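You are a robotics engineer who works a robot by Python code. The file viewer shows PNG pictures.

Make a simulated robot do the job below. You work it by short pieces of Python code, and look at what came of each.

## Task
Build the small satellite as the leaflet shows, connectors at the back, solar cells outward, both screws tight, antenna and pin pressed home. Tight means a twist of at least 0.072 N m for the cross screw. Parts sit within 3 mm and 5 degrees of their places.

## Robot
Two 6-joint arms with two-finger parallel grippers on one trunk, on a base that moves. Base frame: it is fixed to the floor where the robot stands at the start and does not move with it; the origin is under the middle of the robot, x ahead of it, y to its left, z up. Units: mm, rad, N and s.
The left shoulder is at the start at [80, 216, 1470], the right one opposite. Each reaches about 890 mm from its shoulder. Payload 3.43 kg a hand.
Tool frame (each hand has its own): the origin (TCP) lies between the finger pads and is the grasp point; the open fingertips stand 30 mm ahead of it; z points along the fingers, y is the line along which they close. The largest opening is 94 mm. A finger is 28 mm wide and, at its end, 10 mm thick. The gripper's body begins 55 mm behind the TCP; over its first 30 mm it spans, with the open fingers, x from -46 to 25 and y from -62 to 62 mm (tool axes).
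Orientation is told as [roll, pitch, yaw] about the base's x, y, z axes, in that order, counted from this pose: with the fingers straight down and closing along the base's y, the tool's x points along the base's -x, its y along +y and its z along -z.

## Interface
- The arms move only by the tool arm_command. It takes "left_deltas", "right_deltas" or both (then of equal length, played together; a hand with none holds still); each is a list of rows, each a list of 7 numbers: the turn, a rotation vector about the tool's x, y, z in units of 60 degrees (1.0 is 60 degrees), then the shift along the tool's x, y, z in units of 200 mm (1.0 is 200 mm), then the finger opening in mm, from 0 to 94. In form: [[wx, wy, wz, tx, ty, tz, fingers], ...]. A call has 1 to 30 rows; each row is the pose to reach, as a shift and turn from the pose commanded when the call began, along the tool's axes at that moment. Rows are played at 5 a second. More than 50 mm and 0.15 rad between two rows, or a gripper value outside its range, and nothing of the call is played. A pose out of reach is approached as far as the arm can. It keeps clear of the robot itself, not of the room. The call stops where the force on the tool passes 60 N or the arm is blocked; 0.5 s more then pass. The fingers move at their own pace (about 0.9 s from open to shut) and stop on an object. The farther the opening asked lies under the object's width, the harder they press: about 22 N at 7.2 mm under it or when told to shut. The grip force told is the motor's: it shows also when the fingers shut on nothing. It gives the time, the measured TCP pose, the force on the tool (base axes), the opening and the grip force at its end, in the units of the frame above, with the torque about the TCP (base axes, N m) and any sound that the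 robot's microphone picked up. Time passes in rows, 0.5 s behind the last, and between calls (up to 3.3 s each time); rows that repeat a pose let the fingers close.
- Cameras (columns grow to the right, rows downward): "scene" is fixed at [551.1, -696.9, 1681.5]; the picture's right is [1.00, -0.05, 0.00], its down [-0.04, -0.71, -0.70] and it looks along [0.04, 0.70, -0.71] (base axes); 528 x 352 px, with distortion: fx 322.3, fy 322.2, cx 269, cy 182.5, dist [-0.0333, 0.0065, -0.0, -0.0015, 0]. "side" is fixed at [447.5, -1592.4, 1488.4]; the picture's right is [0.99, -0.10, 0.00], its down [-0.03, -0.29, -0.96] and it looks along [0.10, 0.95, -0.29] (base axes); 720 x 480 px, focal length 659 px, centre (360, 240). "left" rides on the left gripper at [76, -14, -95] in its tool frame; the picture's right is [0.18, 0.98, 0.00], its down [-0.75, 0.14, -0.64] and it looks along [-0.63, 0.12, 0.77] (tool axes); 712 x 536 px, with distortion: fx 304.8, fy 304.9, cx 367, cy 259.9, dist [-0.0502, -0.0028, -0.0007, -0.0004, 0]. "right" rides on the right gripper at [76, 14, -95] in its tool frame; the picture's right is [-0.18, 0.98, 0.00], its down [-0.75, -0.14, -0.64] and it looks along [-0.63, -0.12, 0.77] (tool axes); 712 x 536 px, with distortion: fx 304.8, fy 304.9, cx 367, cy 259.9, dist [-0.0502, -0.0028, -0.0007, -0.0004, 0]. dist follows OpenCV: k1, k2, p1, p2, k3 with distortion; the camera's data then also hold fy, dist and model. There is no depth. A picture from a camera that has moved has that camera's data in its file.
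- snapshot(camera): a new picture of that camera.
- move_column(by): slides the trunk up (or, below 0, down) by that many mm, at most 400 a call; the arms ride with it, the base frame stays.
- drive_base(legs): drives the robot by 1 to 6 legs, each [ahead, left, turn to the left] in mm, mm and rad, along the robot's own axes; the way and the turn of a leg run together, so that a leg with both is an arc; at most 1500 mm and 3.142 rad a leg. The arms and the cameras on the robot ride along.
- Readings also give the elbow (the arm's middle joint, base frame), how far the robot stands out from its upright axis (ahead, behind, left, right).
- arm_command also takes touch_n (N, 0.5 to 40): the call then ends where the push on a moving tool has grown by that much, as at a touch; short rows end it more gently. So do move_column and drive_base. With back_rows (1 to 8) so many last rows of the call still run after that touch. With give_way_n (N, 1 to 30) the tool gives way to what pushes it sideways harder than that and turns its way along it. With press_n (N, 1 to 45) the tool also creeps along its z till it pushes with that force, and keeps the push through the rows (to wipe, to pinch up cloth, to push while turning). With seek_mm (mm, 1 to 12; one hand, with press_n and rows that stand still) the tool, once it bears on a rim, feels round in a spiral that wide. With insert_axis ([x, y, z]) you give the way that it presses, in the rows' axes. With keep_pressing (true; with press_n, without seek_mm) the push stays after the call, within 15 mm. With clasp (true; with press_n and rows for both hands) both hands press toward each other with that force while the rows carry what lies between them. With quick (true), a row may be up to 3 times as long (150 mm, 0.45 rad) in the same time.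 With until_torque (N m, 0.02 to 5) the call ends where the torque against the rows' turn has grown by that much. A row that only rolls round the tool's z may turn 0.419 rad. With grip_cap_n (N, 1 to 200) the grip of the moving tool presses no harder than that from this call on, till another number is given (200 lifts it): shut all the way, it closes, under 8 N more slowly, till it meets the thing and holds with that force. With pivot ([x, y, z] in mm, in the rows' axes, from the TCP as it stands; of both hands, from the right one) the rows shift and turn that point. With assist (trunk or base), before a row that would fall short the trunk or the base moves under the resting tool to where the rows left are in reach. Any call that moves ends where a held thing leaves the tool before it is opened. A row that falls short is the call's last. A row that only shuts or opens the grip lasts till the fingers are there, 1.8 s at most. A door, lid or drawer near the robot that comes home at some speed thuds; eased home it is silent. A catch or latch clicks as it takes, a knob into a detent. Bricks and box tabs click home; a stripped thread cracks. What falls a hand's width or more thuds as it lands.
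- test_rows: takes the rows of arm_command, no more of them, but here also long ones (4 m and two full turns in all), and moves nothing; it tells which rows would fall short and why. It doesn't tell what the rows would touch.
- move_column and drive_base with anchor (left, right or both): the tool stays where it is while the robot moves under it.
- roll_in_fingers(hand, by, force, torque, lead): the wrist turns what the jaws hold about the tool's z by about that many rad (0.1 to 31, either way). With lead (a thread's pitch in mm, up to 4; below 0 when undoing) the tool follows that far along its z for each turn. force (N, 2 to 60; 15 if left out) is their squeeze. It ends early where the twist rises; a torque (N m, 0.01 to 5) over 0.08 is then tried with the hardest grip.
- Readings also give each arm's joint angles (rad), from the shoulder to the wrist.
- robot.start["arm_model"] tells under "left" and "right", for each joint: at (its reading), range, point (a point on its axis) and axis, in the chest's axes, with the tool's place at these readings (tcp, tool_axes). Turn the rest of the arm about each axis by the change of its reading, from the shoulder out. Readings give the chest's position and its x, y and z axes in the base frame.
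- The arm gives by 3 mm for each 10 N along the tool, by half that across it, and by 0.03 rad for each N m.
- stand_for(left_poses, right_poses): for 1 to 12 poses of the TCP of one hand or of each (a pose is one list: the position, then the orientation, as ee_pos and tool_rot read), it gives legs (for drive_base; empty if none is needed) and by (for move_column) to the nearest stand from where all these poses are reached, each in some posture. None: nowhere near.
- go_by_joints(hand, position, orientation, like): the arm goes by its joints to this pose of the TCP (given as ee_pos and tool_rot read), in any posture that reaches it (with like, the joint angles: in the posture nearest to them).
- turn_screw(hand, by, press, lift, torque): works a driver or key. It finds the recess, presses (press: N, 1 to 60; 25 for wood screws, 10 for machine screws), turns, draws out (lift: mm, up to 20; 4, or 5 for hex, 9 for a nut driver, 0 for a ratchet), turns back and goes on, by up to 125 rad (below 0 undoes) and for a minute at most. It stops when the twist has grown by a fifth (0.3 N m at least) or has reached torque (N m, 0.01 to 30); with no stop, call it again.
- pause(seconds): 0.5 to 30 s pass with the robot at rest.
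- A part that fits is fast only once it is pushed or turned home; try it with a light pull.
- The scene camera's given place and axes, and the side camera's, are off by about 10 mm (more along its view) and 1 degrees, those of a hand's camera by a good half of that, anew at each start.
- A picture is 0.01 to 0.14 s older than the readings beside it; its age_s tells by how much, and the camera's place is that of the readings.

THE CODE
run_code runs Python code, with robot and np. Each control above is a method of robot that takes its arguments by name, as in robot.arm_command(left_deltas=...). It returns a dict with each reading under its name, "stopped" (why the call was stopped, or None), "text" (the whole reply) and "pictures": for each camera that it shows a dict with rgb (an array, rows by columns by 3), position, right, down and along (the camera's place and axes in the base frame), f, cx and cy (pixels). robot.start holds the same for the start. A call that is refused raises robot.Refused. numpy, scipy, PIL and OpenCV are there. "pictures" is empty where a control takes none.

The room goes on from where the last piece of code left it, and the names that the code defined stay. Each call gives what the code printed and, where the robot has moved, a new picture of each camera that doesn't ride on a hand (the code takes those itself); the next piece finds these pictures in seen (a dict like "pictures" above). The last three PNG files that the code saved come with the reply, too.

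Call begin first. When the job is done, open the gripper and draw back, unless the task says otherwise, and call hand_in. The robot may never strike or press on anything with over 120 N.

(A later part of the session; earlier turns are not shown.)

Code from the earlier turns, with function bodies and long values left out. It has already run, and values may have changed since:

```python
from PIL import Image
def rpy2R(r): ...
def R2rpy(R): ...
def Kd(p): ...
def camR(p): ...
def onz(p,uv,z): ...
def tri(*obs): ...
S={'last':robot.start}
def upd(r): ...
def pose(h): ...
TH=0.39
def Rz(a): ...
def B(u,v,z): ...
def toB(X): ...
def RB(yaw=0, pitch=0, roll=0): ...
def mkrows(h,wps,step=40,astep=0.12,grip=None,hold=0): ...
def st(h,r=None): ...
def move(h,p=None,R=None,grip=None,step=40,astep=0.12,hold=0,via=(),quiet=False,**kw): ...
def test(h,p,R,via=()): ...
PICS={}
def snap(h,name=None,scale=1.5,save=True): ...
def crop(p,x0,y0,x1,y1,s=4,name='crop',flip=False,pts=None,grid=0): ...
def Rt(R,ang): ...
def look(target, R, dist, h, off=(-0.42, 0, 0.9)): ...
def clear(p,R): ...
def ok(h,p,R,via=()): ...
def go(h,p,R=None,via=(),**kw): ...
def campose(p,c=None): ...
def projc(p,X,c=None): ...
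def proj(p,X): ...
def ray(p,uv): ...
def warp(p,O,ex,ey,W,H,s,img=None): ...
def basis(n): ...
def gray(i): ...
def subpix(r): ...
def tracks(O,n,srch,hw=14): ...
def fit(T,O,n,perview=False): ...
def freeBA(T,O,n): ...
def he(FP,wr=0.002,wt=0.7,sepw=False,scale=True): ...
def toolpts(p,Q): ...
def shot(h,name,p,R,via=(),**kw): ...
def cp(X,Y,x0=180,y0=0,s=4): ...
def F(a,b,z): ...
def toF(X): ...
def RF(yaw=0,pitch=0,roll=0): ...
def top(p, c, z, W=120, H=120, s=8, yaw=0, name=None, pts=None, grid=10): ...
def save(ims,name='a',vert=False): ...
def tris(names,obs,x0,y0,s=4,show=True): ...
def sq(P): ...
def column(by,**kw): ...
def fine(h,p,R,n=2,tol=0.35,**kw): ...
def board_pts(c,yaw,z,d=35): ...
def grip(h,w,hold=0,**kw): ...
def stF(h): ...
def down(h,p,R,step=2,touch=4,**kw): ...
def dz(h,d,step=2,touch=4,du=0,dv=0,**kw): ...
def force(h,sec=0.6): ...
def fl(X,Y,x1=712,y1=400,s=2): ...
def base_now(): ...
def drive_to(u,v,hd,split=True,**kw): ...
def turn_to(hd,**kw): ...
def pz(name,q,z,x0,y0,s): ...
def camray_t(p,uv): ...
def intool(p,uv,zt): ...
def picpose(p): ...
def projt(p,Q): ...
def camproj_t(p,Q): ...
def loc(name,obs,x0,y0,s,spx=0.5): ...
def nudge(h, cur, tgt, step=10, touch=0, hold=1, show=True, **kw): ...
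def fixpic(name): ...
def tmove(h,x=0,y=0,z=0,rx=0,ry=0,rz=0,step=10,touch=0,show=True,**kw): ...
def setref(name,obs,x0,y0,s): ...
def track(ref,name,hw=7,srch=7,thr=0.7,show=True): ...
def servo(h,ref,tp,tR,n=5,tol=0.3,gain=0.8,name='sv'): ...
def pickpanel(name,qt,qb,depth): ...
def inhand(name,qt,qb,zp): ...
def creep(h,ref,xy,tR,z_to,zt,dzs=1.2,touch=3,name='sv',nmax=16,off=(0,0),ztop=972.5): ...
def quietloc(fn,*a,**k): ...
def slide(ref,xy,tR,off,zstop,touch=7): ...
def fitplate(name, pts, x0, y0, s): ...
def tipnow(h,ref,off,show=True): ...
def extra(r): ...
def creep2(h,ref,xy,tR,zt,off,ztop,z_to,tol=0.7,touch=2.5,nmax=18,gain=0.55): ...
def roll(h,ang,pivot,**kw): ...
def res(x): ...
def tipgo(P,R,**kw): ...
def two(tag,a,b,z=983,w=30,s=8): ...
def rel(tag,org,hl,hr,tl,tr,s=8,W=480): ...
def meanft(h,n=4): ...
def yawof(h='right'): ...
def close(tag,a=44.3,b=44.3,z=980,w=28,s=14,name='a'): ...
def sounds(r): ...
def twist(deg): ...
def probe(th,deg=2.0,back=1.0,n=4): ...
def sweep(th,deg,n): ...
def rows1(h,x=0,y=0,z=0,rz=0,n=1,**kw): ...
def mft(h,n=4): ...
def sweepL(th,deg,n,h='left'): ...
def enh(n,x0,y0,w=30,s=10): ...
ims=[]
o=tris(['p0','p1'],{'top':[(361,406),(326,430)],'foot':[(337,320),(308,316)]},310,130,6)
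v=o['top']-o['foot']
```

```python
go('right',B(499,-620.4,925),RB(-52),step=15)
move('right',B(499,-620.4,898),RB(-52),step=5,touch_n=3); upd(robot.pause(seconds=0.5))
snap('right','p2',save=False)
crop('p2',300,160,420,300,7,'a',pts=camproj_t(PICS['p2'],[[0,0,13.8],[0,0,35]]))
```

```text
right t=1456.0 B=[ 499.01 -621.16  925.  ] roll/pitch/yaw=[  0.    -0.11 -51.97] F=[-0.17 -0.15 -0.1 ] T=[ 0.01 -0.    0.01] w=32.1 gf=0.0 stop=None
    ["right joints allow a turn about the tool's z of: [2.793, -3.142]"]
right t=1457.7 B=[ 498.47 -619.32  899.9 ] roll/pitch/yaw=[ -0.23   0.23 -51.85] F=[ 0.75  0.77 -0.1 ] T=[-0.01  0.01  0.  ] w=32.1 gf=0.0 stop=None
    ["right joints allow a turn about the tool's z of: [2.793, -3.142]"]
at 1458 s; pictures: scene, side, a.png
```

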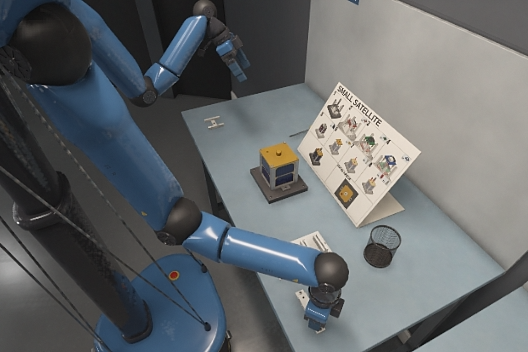

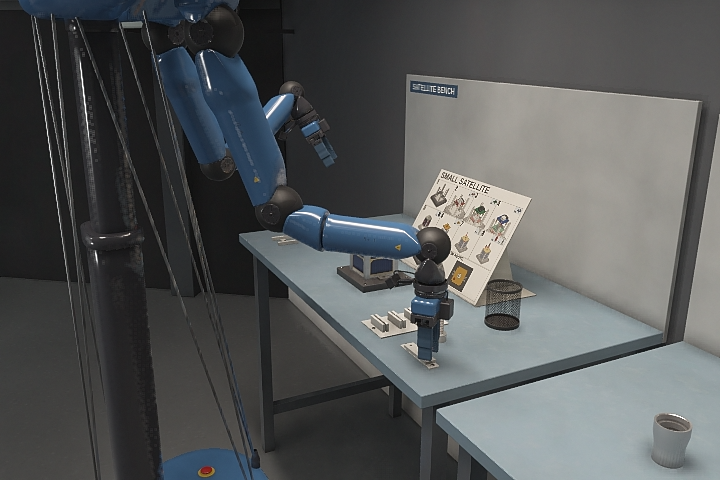

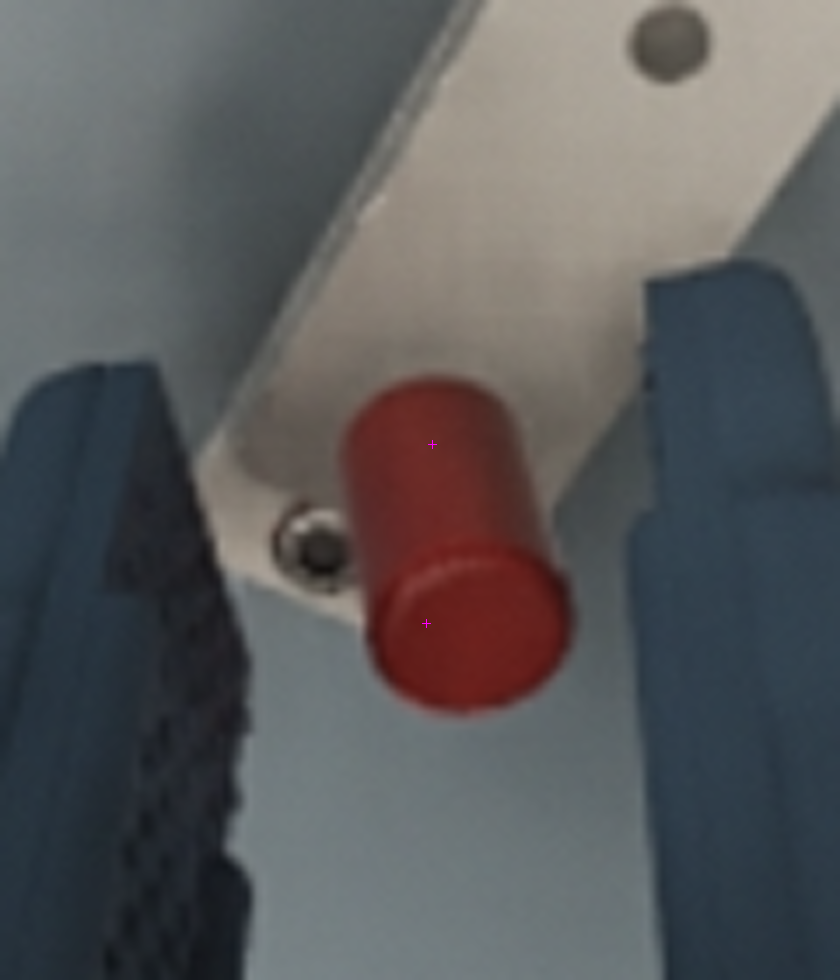

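```python
rows1('right',z=1.2)
grip('right',0,hold=1); mft('right',2)
snap('right','p3',save=False)
r=rows1('right',z=-16,n=8); mft('right',2)
r=rows1('right',z=-24,n=4); mft('right',2)
snap('right','p4',save=False)
ims=[]
for n in ('p3','p4'):
    crop(n,320,180,400,290,7,'a',pts=camproj_t(PICS[n],[[0,0,13.8],[0,0,35],[0,0,45]])); ims.append(np.array(Image.open('a.png')))
Image.fromarray(np.hstack(ims)).save('a.png')
```

```text
right t=1459.6 B=[ 498.59 -620.88  897.3 ] roll/pitch/yaw=[ -0.34   0.11 -51.8 ] F=[-1.21 -1.88 -1.4 ] T=[-0.07  0.04  0.  ] w=12.8 gf=21.9 stop=None
yaw -51.80 z 897.3 Ftool [-0.4 -2.   0.5] Tz 0.020 sd 0.010 w 12.8 gf 22.0
yaw -51.85 z 913.8 Ftool [ 0.6 -0.2  0.1] Tz 0.005 sd 0.005 w 12.8 gf 22.0
yaw -51.85 z 938.2 Ftool [ 0.1  0.1 -0.1] Tz -0.010 sd 0.020 w 12.8 gf 22.0
at 1466 s; pictures: scene, side, a.png
```

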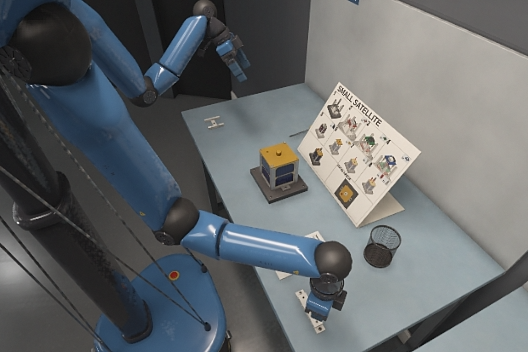

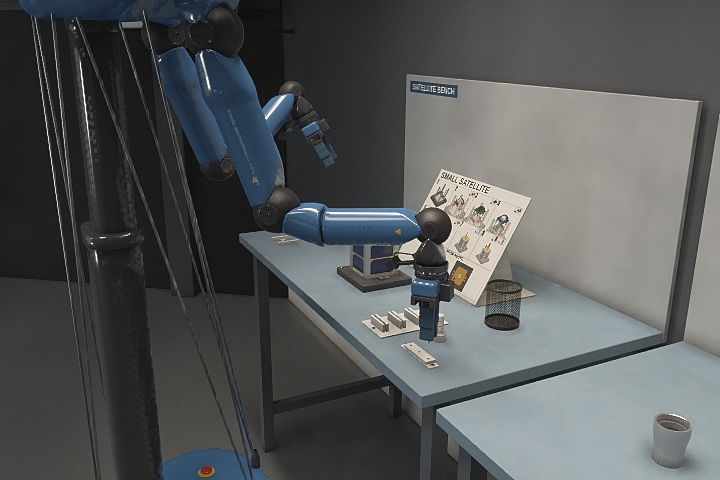

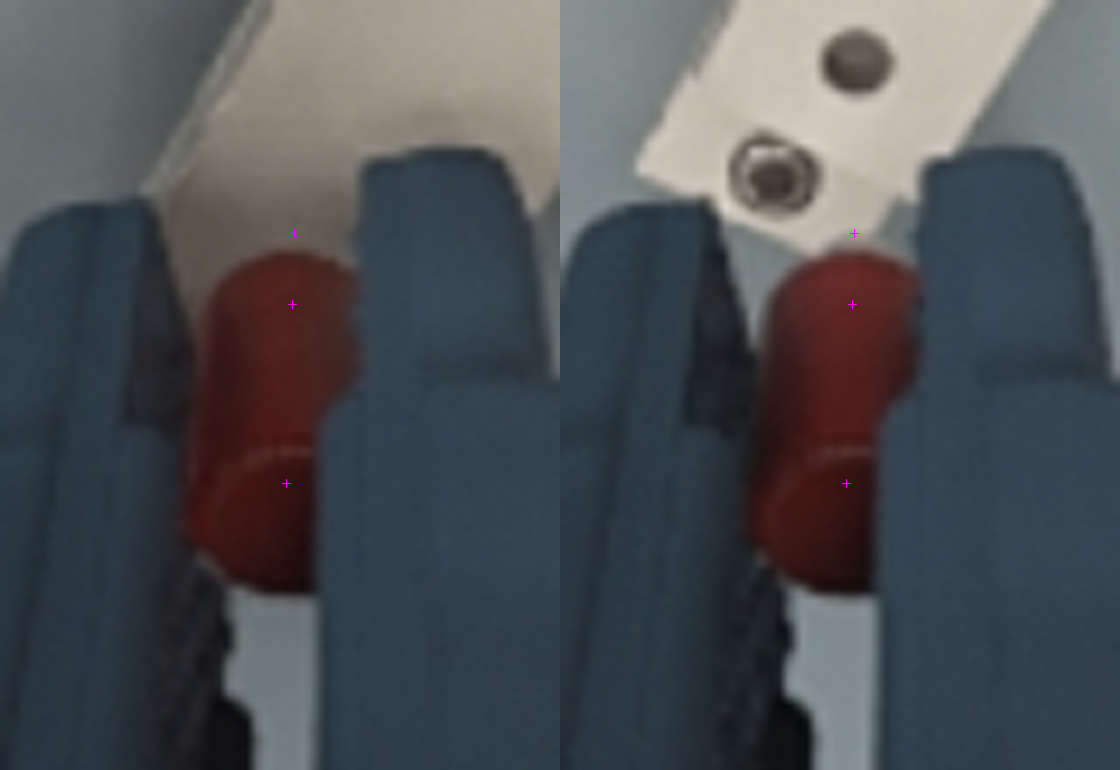

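```python
go('right',F(-27.5,27.5,1045),RB(15),via=[(B(500,-600,1030),RB(-40)),(B(590,-260,1050),RB(0))],step=30,hold=1)
Rv=RB(-75,46); Pv=F(-27.5,27.5,1025)-Rz(TH+np.radians(-75))@[100,0,0]; print(toB(Pv))
go('left',Pv,Rv,via=[(Pv+B(-10,60,30),Rv)],step=25,hold=1)
upd(robot.pause(seconds=0.6))
org=two('q0',-27.5,27.5,z=985)
crop('q0l',0,0,712,536,1.4,'b',flip=True)
```

```text
right t=1470.7 B=[ 609.08  -99.32 1042.4 ] roll/pitch/yaw=[ 0.06  0.23 14.95] F=[-0.43 -0.26  0.  ] T=[ 0.03  0.02 -0.02] w=12.9 gf=22.5 stop=None
    ["right joints allow a turn about the tool's z of: [2.793, -3.142]"]
[ 585.22   -4.81 1025.  ]
left t=1473.3 B=[ 584.84   -5.46 1024.  ] roll/pitch/yaw=[ -0.29  46.07 -74.77] F=[ 0.63 -0.04  0.1 ] T=[0.02 0.04 0.  ] w=94.1 gf=0.0 stop=None
    ["left joints allow a turn about the tool's z of: [1.571, -4.189]"]
org [(317, 172), (329, 159)] width 480
tip by reading [-30.61  27.29 872.69]
at 1474 s; pictures: scene, side, a.png, b.png
```

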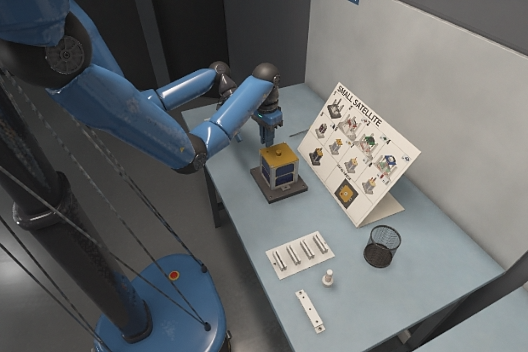

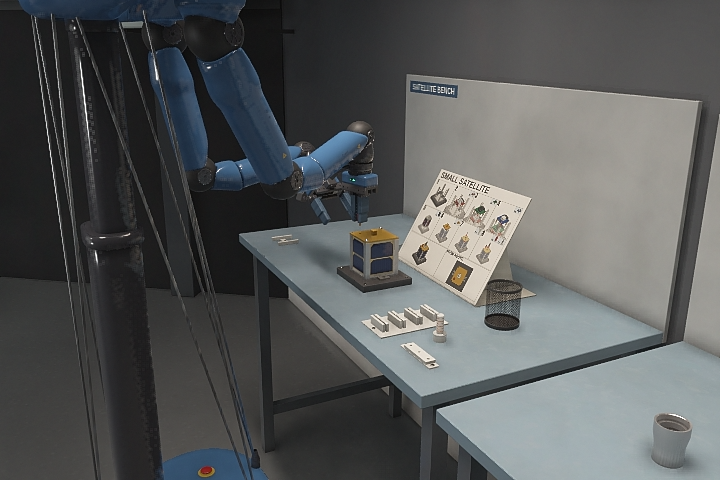

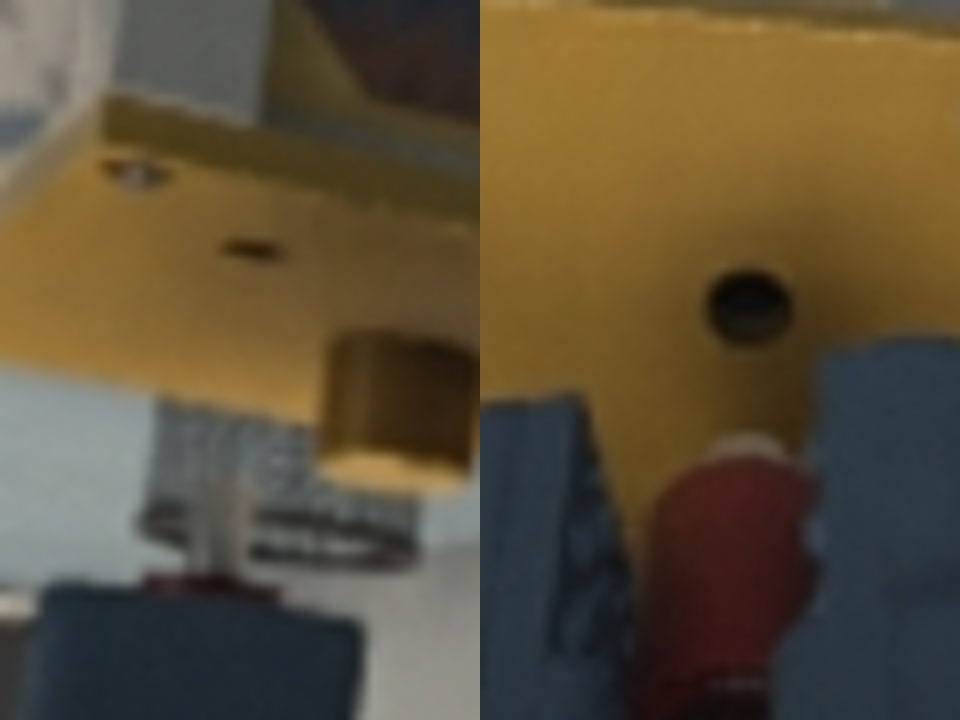

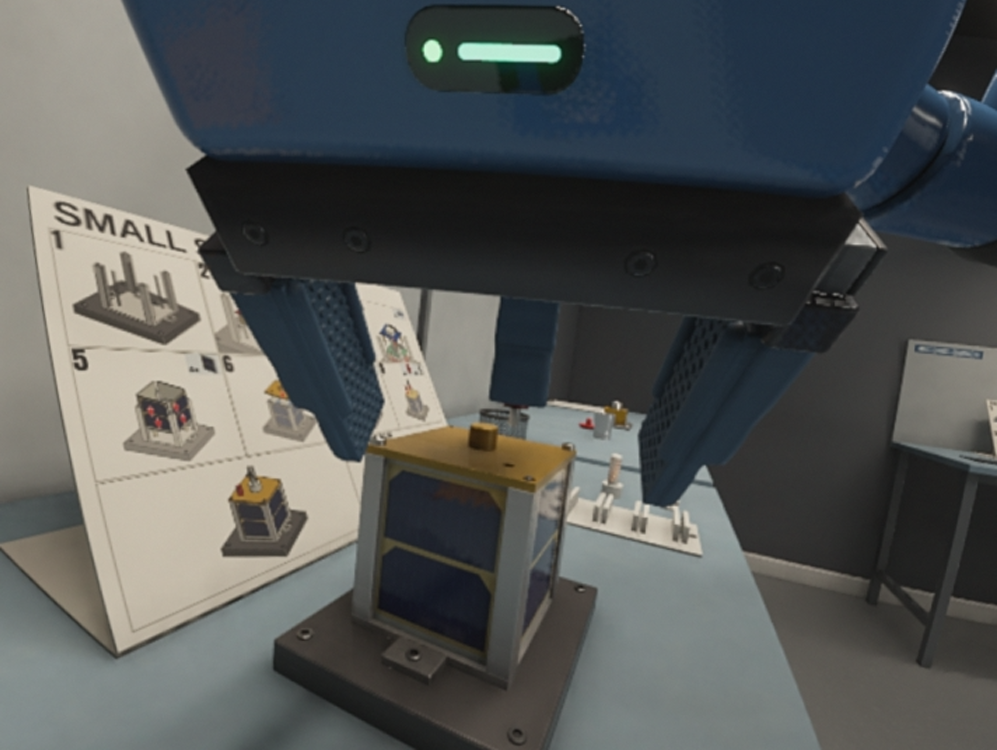

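```python
d=rel('q0',org,(250,249),(750,306),(225,480),(749,466))
pr,Rr=pose('right')
dz('right',4-d[2],step=4,touch=3,du=-d[0],dv=-d[1])
upd(robot.pause(seconds=0.6))
org=two('q1',-27.5,27.5,z=978,w=24,s=10)
```

```text
[-28.38  28.73 979.74] [1.2, 1.2]
[ -28.29   28.97 1001.47] [1.1, 1.1]
tip - head [ 0.09  0.24 21.74]
   frame: [ -27.01   27.58 1026.1 ] rpy=[-0.06  0.23 16.2 ] F=[ 0.2 -0.3 -0.2] T=[0.01 0.01 0.02] w=12.9 
org [(325, 172), (338, 180)] width 480
tip by reading [-28.42  25.77 855.99]
at 1476 s; pictures: scene, side, a.png
```

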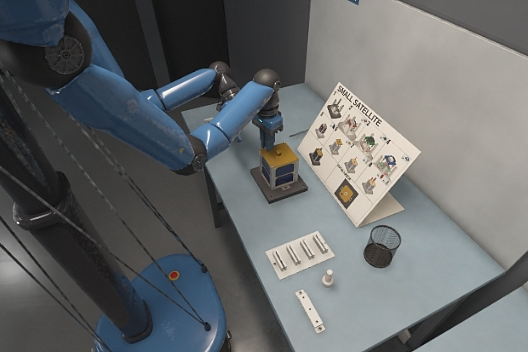

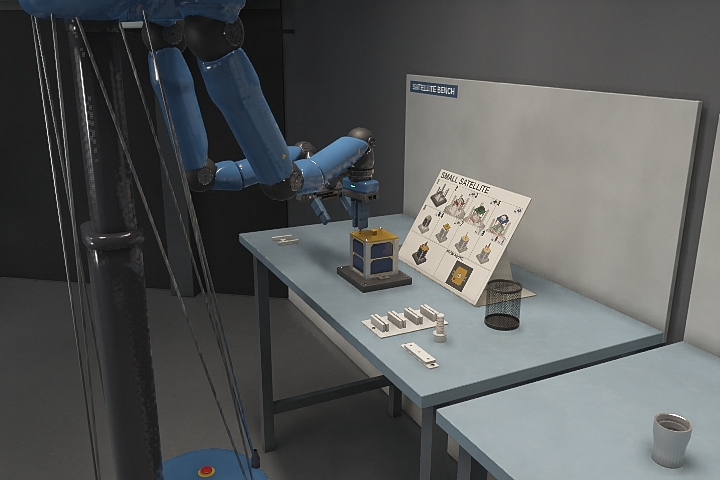

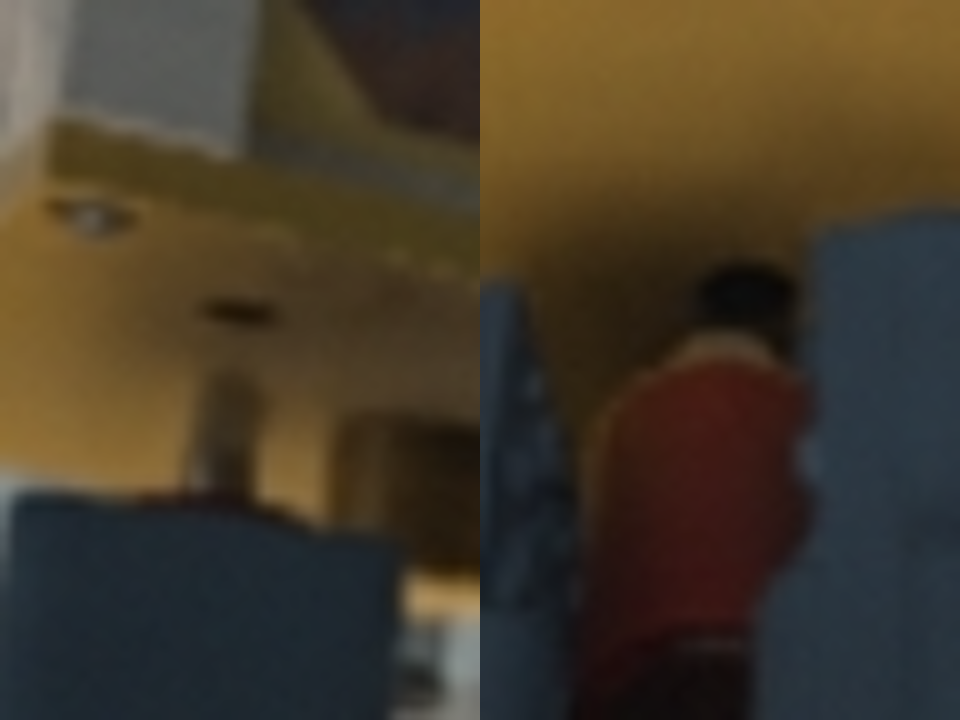

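```python
d=rel('q1',org,(240,312),(745,305),(232,368),(723,370),s=10)
p,R=pose('right'); v=R.T@B(-d[0],-d[1],-2); rows1('right',*v,n=2)
zs=[]
for i in range(16):
    rows1('right',z=1.0); f,t=mft('right',1)
    if f[2]<-4 or np.hypot(f[0],f[1])>5: break
org=two('q2',-27.5,27.5,z=978,w=24,s=10)
```

```text
[-28.97  28.39 979.04] [0.1, 0.1]
[-28.17  27.3  983.34] [0.5, 0.5]
tip - head [ 0.81 -1.08  4.3 ]
yaw 14.95 z 1021.7 Ftool [-1.  -0.   0.7] Tz -0.030 sd 0.000 w 12.9 gf 22.2
yaw 14.95 z 1022.3 Ftool [ 0.2  0.1 -0.8] Tz 0.030 sd 0.000 w 12.9 gf 21.7
yaw 14.95 z 1021.2 Ftool [-0.1  0.   0.1] Tz 0.010 sd 0.000 w 12.9 gf 21.9
yaw 14.95 z 1019.8 Ftool [ 0.1 -0.2 -0.9] Tz -0.030 sd 0.000 w 12.9 gf 21.9
yaw 14.95 z 1019.5 Ftool [ 0.2 -1.6 -0.3] Tz 0.000 sd 0.000 w 12.9 gf 22.3
yaw 14.95 z 1017.7 Ftool [-0.1 -0.4 -1.2] Tz -0.010 sd 0.000 w 12.9 gf 22.0
yaw 14.95 z 1017.8 Ftool [-0.5 -0.2 -0.5] Tz -0.010 sd 0.000 w 12.9 gf 22.2
yaw 14.95 z 1015.8 Ftool [0.6 0.2 0.2] Tz 0.040 sd 0.000 w 12.9 gf 21.7
yaw 14.95 z 1014.9 Ftool [-0.4  0.2 -0.8] Tz -0.010 sd 0.000 w 12.9 gf 21.7
yaw 14.95 z 1013.8 Ftool [-0.8 -0.3 -0.1] Tz 0.040 sd 0.000 w 12.9 gf 22.4
yaw 14.95 z 1014.2 Ftool [-0.  -0.3 -0.1] Tz 0.040 sd 0.000 w 12.9 gf 21.9
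    ['heard: snap']
yaw 15.01 z 1011.4 Ftool [-0.3  0.7  1. ] Tz 0.040 sd 0.000 w 12.9 gf 22.2
yaw 15.01 z 1011.4 Ftool [ 1.5  0.4 -0.1] Tz -0.020 sd 0.000 w 12.9 gf 22.0
yaw 15.01 z 1011.4 Ftool [ 1.8  0.1 -2.1] Tz -0.020 sd 0.000 w 12.9 gf 21.8
yaw 14.95 z 1011.4 Ftool [ 1.4 -0.9 -4.6] Tz -0.010 sd 0.000 w 12.9 gf 21.3
org [(325, 172), (335, 197)] width 480
tip by reading [-29.12  25.5  841.39]
at 1492 s; pictures: scene, side, a.png
```

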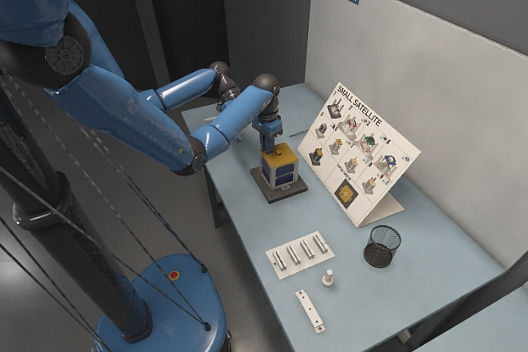

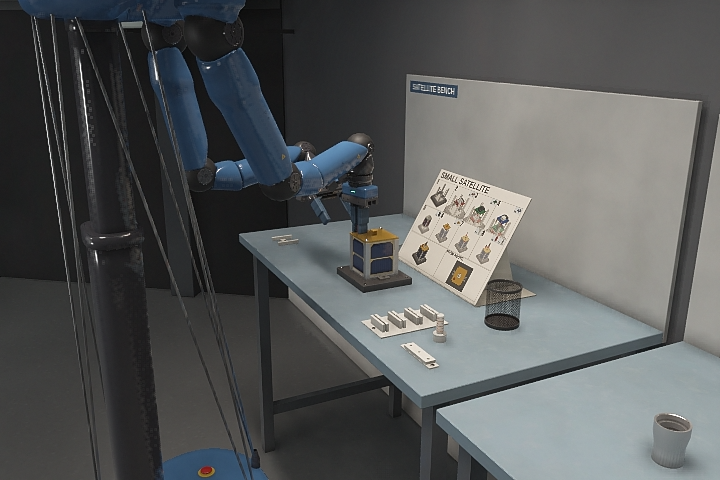

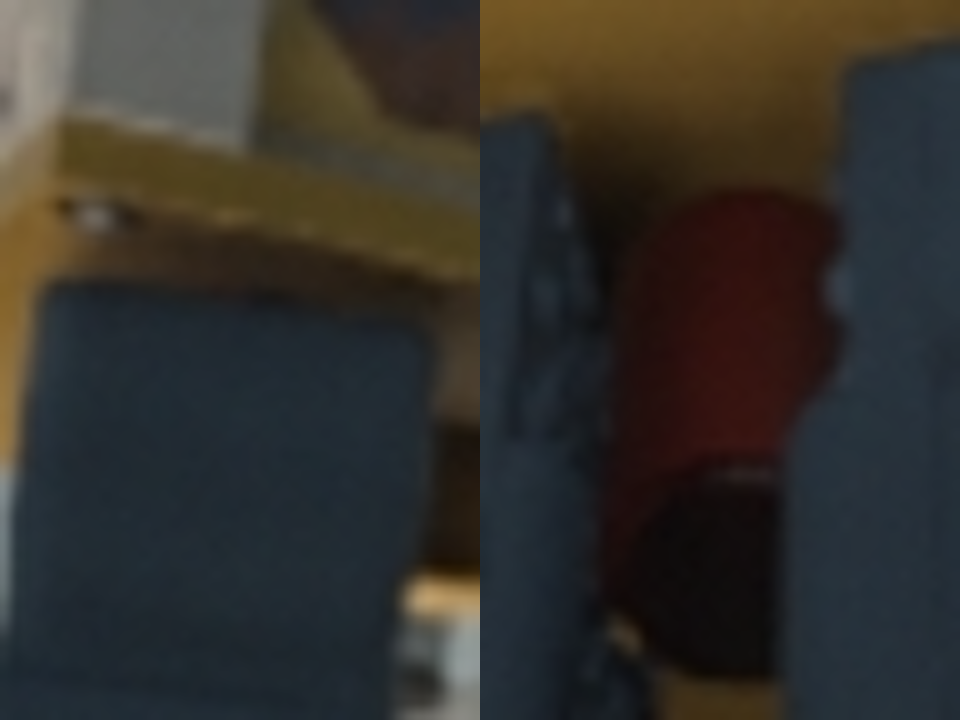

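```python
print(S['last'].get('heard'))
rows1('right',z=3,n=3); mft('right',2)
rows1('right',z=-5,n=3); mft('right',2)
for i in range(3):
    rows1('right',z=-0.7); f,t=mft('right',2)
    if f[2]>2.0: break
rows1('right',z=float(max(0,f[2])*0.5+0.3)); mft('right',2)
grip('right',22,hold=1)
rows1('right',z=-45,n=5); stF('right')
upd(robot.pause(seconds=0.5))
org=two('q3',-27.5,27.5,z=985)
```

```text
snap
yaw 14.95 z 1011.4 Ftool [  3.2  -1.4 -10.2] Tz 0.005 sd 0.015 w 12.9 gf 22.5
yaw 14.95 z 1011.4 Ftool [ 1.2 -0.8 -0.6] Tz 0.005 sd 0.005 w 12.9 gf 21.9
yaw 14.95 z 1011.4 Ftool [1.  0.8 0.3] Tz 0.025 sd 0.005 w 12.9 gf 22.2
yaw 14.95 z 1011.4 Ftool [-0.8 -1.6  1.7] Tz 0.025 sd 0.005 w 12.9 gf 22.0
yaw 14.95 z 1011.4 Ftool [-0.1 -1.9  4.1] Tz -0.030 sd 0.010 w 12.9 gf 23.0
yaw 14.95 z 1011.4 Ftool [-0.9 -1.3 -0.7] Tz 0.005 sd 0.015 w 12.9 gf 21.5
right t=1501.9 B=[ 610.25 -100.67 1012.  ] roll/pitch/yaw=[-0.11  0.23 14.95] F=[-0.15  0.17  0.  ] T=[-0.03  0.03  0.01] w=21.5 gf=0.1 stop=None
   frame: [ -27.31   27.92 1056.6 ] rpy=[-0.11  0.23 16.2 ] F=[-0.14 -0.59  0.1 ] T=[ 0.    0.01 -0.02] w=21.5 
org [(318, 172), (329, 150)] width 480
tip by reading [-28.51  25.8  886.29]
at 1504 s; pictures: scene, side, a.png
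```

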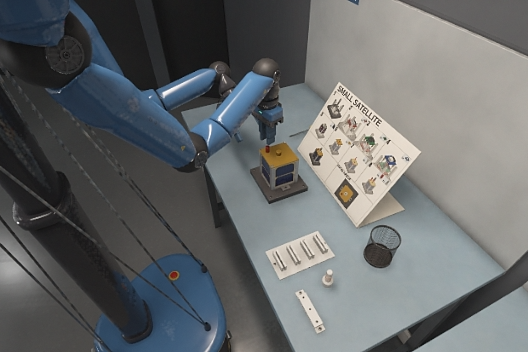

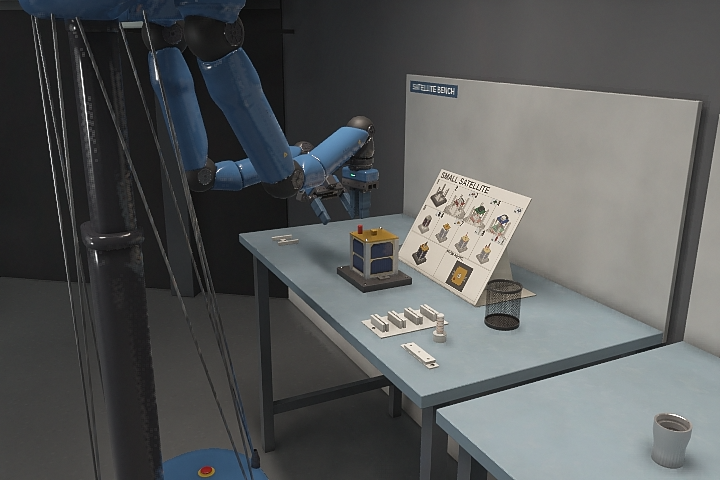

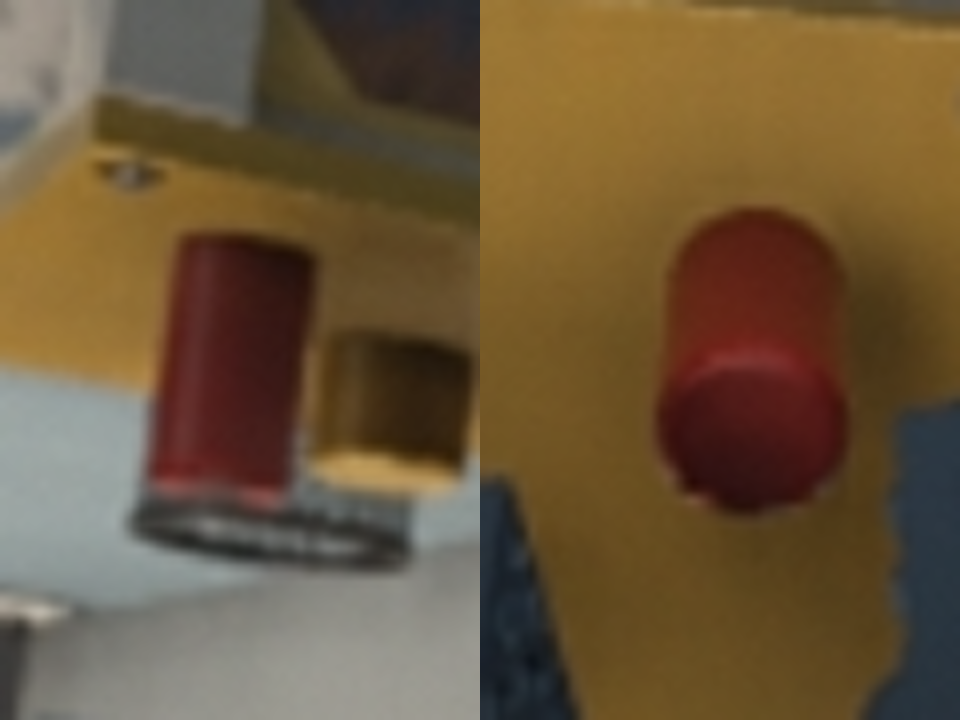

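```python
shot('right','a0',B(582.6,-538.6,965),RB(-70),via=[(B(590,-260,1056),RB(0)),(B(583,-500,1020),RB(-45))],grip=36)
shot('right','a1',B(582.6,-538.6,965),RB(15))
ims=[]
for n in ('a0','a1'):
    crop(n,310,110,410,250,6,'a',pts=np.vstack([proj(PICS[n],B(582.6,-538.6,z)) for z in (907,863.5)])); ims.append(np.array(Image.open('a.png')))
Image.fromarray(np.hstack(ims)).save('a.png')
```

```text
right t=1508.0 B=[ 581.43 -539.03  964.3 ] roll/pitch/yaw=[ -0.11  -0.34 -70.02] F=[-0.28  0.11 -0.2 ] T=[ 0.04 -0.01  0.  ] w=35.9 gf=0.1 stop=None
right t=1511.5 B=[ 581.64 -538.25  965.8 ] roll/pitch/yaw=[-0.23 -0.06 14.84] F=[0.4 0.7 0.1] T=[-0.    0.02  0.01] w=35.9 gf=0.0 stop=None
at 1512 s; pictures: scene, side, a.png
```

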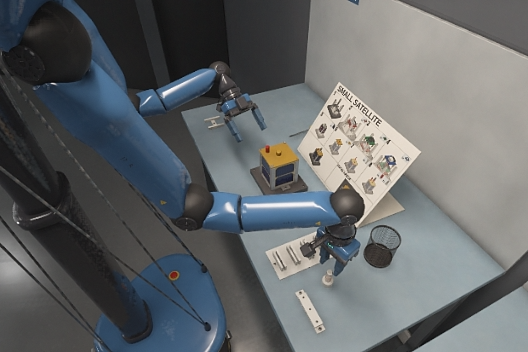

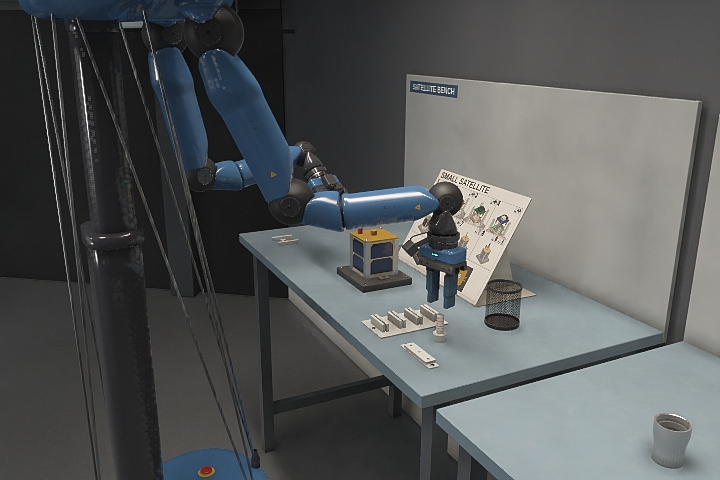

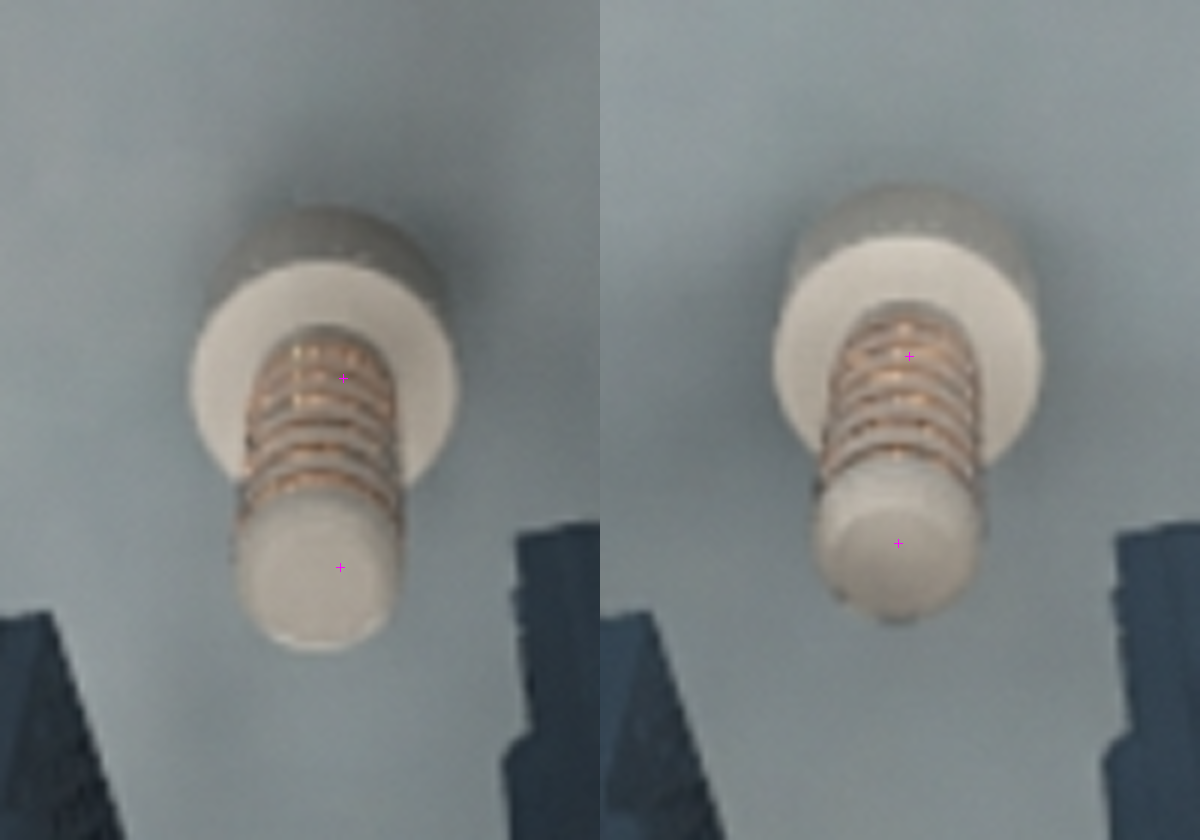

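```python
o=tris(['a0','a1'],{'top':[(319,588),(296,562)],'cup':[(324,385),(307,360)]},310,110,6)
c=(o['top']+o['cup'])/2
go('right',B(c[0],c[1],945),RB(15),step=10)
move('right',B(c[0],c[1],912),RB(15),step=5,touch_n=2); upd(robot.pause(seconds=0.5))
snap('right','a2',save=False)
z=pose('right')[0][2]
crop('a2',300,130,420,320,5,'a',pts=camproj_t(PICS['a2'],[[0,0,z-o['top'][2]],[0,0,z-o['cup'][2]]]))
```

```text
top [ 580.98 -538.41  912.71] [0.5, 0.5]
cup [ 580.85 -538.45  867.59] [0.6, 0.6]
right t=1512.6 B=[ 581.72 -535.69  944.8 ] roll/pitch/yaw=[ 0.06  0.06 15.24] F=[ 0.38  0.39 -0.5 ] T=[0.02 0.   0.01] w=35.9 gf=0.0 stop=None
    ["right joints allow a turn about the tool's z of: [3.665, -2.269]"]
right t=1514.3 B=[ 580.94 -541.53  912.2 ] roll/pitch/yaw=[ 0.06  0.06 15.24] F=[-1.21  1.79 -0.1 ] T=[-0.03  0.01  0.01] w=35.9 gf=0.0 stop=None
    ["right joints allow a turn about the tool's z of: [3.665, -2.269]"]
at 1515 s; pictures: scene, side, a.png
```

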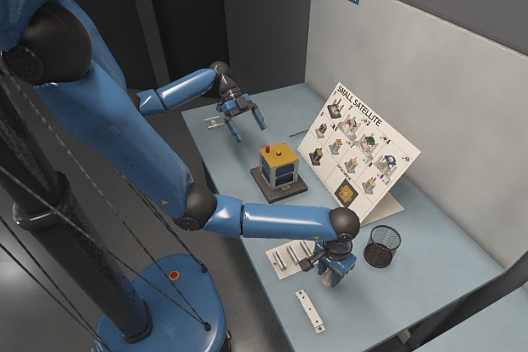

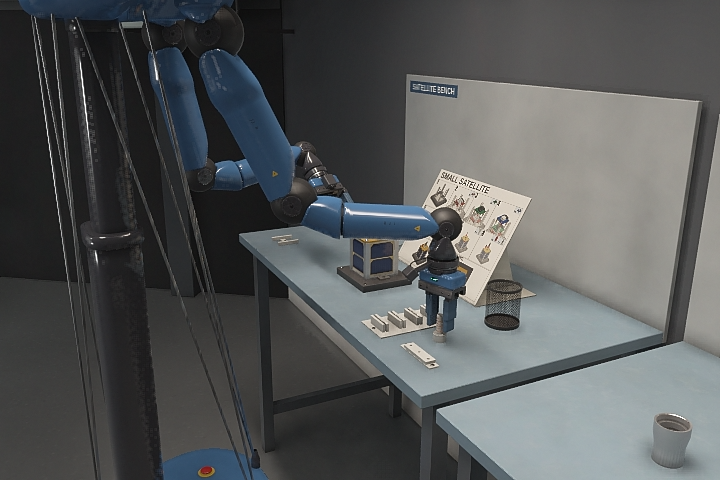

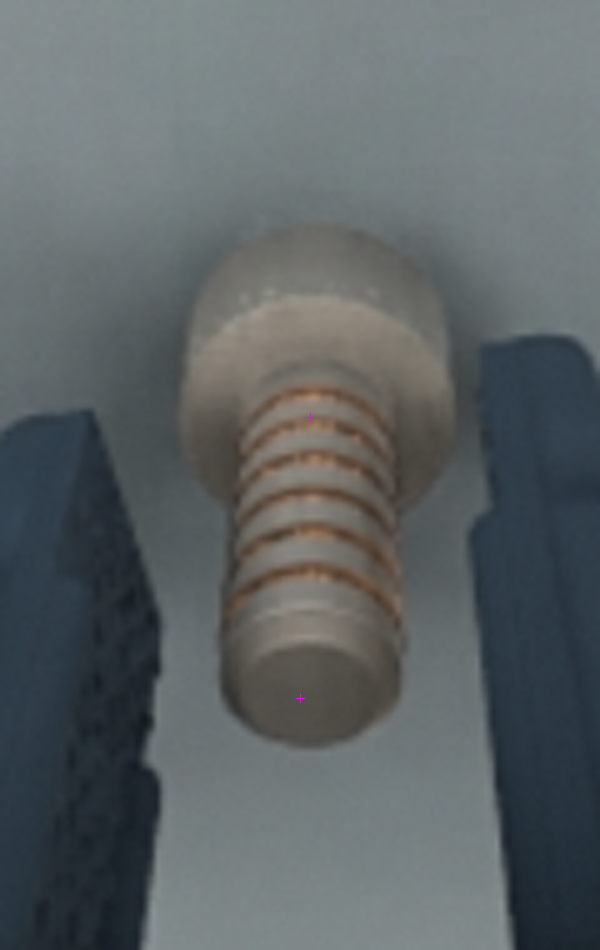

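```python
rows1('right',y=0.8)
grip('right',0,hold=1); mft('right',2); ZG=pose('right')[0][2]
rows1('right',z=-30,n=6); mft('right',2)
snap('right','a3',save=False)
crop('a3',300,130,420,320,5,'a',pts=camproj_t(PICS['a3'],[[0,0,-0.5],[0,0,44.6],[0,0,62]]))
```

```text
right t=1516.1 B=[ 580.98 -541.44  912.  ] roll/pitch/yaw=[ 0.   -0.   14.84] F=[ 0.41 -0.06  0.6 ] T=[-0.01 -0.02  0.01] w=14.7 gf=21.9 stop=None
yaw 14.84 z 912.0 Ftool [-0.4  0.3 -0.2] Tz -0.020 sd 0.010 w 14.7 gf 22.2
yaw 14.84 z 941.0 Ftool [-0.3 -0.1  0.4] Tz -0.005 sd 0.025 w 14.8 gf 22.0
at 1520 s; pictures: scene, side, a.png
```

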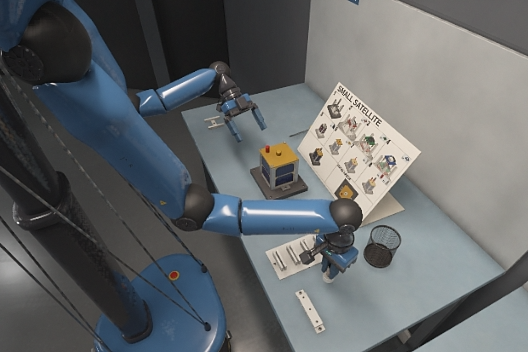

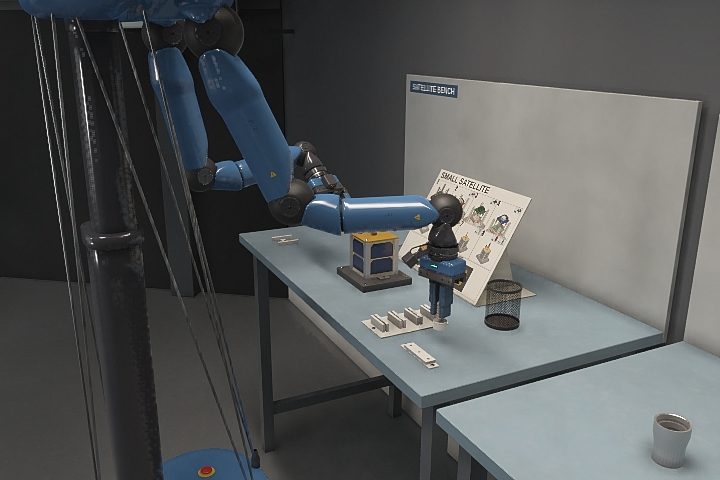

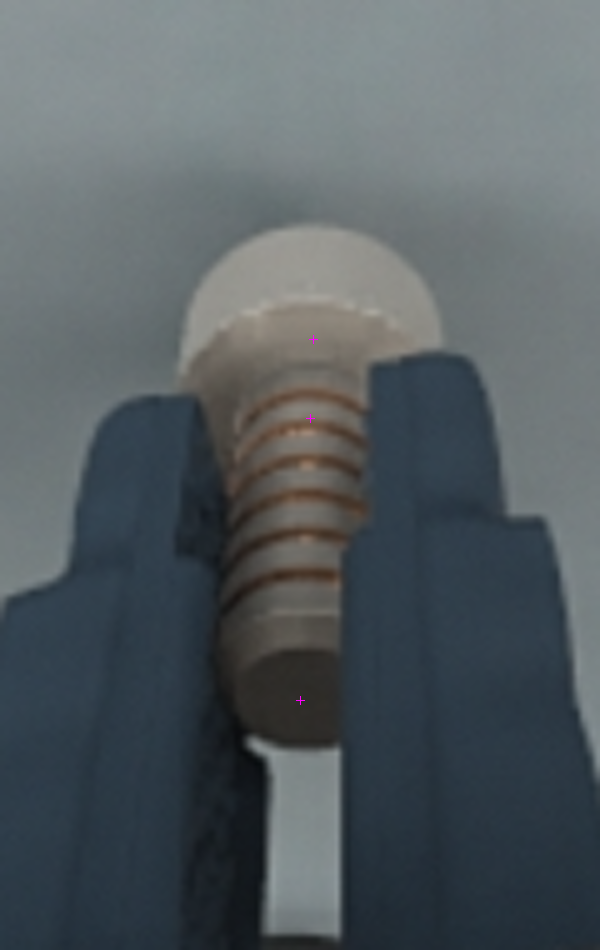

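```python
go('left',B(640,-15,1022),RB(-90,52),via=[(B(600,20,1030),RB(-82,48))],step=20)
go('right',F(0,0,1082),RB(0),via=[(B(590,-520,1040),RB(10)),(B(635,-260,1072),RB(0))],step=30,hold=1)
upd(robot.pause(seconds=0.6))
org=two('r0',0,0,z=995,w=40,s=6)
```

```text
left t=1521.8 B=[ 640.14  -15.33 1020.6 ] roll/pitch/yaw=[  0.06  51.62 -90.07] F=[ 1.13 -0.14  0.7 ] T=[0. 0. 0.] w=94.1 gf=0.0 stop=None
    ["left joints allow a turn about the tool's z of: [1.396, -4.538]"]
right t=1526.0 B=[ 636.29 -127.27 1082.3 ] roll/pitch/yaw=[-0.23  0.23  0.23] F=[ 0.5  -0.64 -0.4 ] T=[-0.02  0.05  0.02] w=14.8 gf=22.0 stop=None
    ["right joints allow a turn about the tool's z of: [2.443, -3.316]"]
org [(303, 164), (318, 125)] width 480
tip by reading [ -3.86   0.16 912.2 ]
at 1527 s; pictures: scene, side, a.png
```

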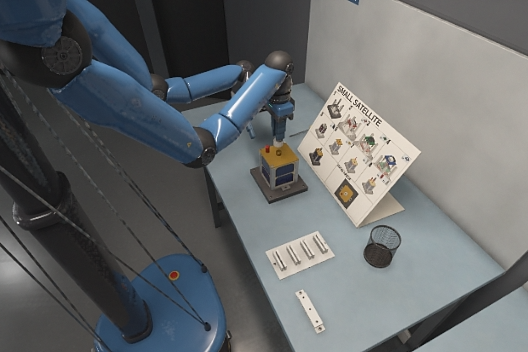

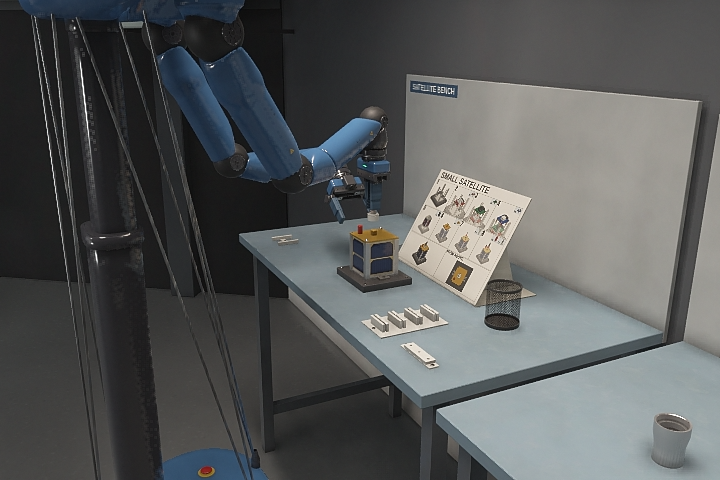

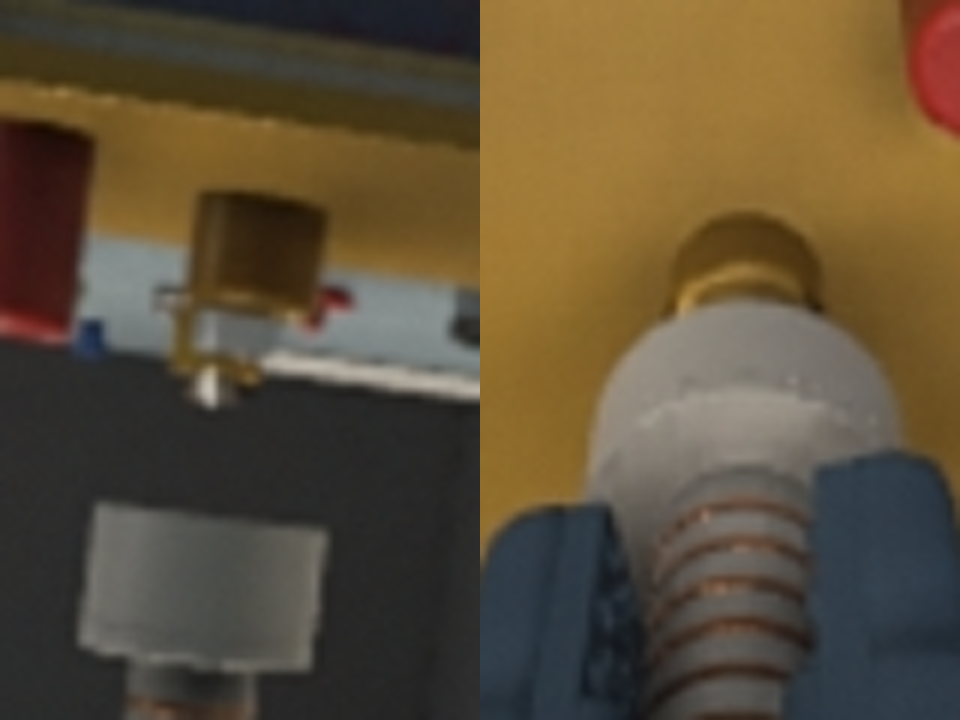

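```python
d=rel('r0',org,(253,302),(746,330),(212,516),(745,435),s=6)
dz('right',4-d[2],step=4,touch=3,du=-d[0],dv=-d[1])
upd(robot.pause(seconds=0.6))
org=two('r1',0,0,z=988,w=40,s=6)
crop('r1r',240,40,500,280,4,'b')
```

```text
[  0.09   1.9  991.48] [0.1, 0.1]
[  -1.95    2.81 1019.51] [0.2, 0.2]
tip - head [-2.04  0.91 28.03]
   frame: [   1.87    1.87 1057.4 ] rpy=[-0.23  0.11  1.48] F=[ 0.16  0.91 -0.8 ] T=[-0.02 -0.04  0.  ] w=14.8 
org [(304, 156), (321, 134)] width 480
tip by reading [ -0.33  -0.13 887.6 ]
at 1529 s; pictures: scene, side, a.png, b.png
```

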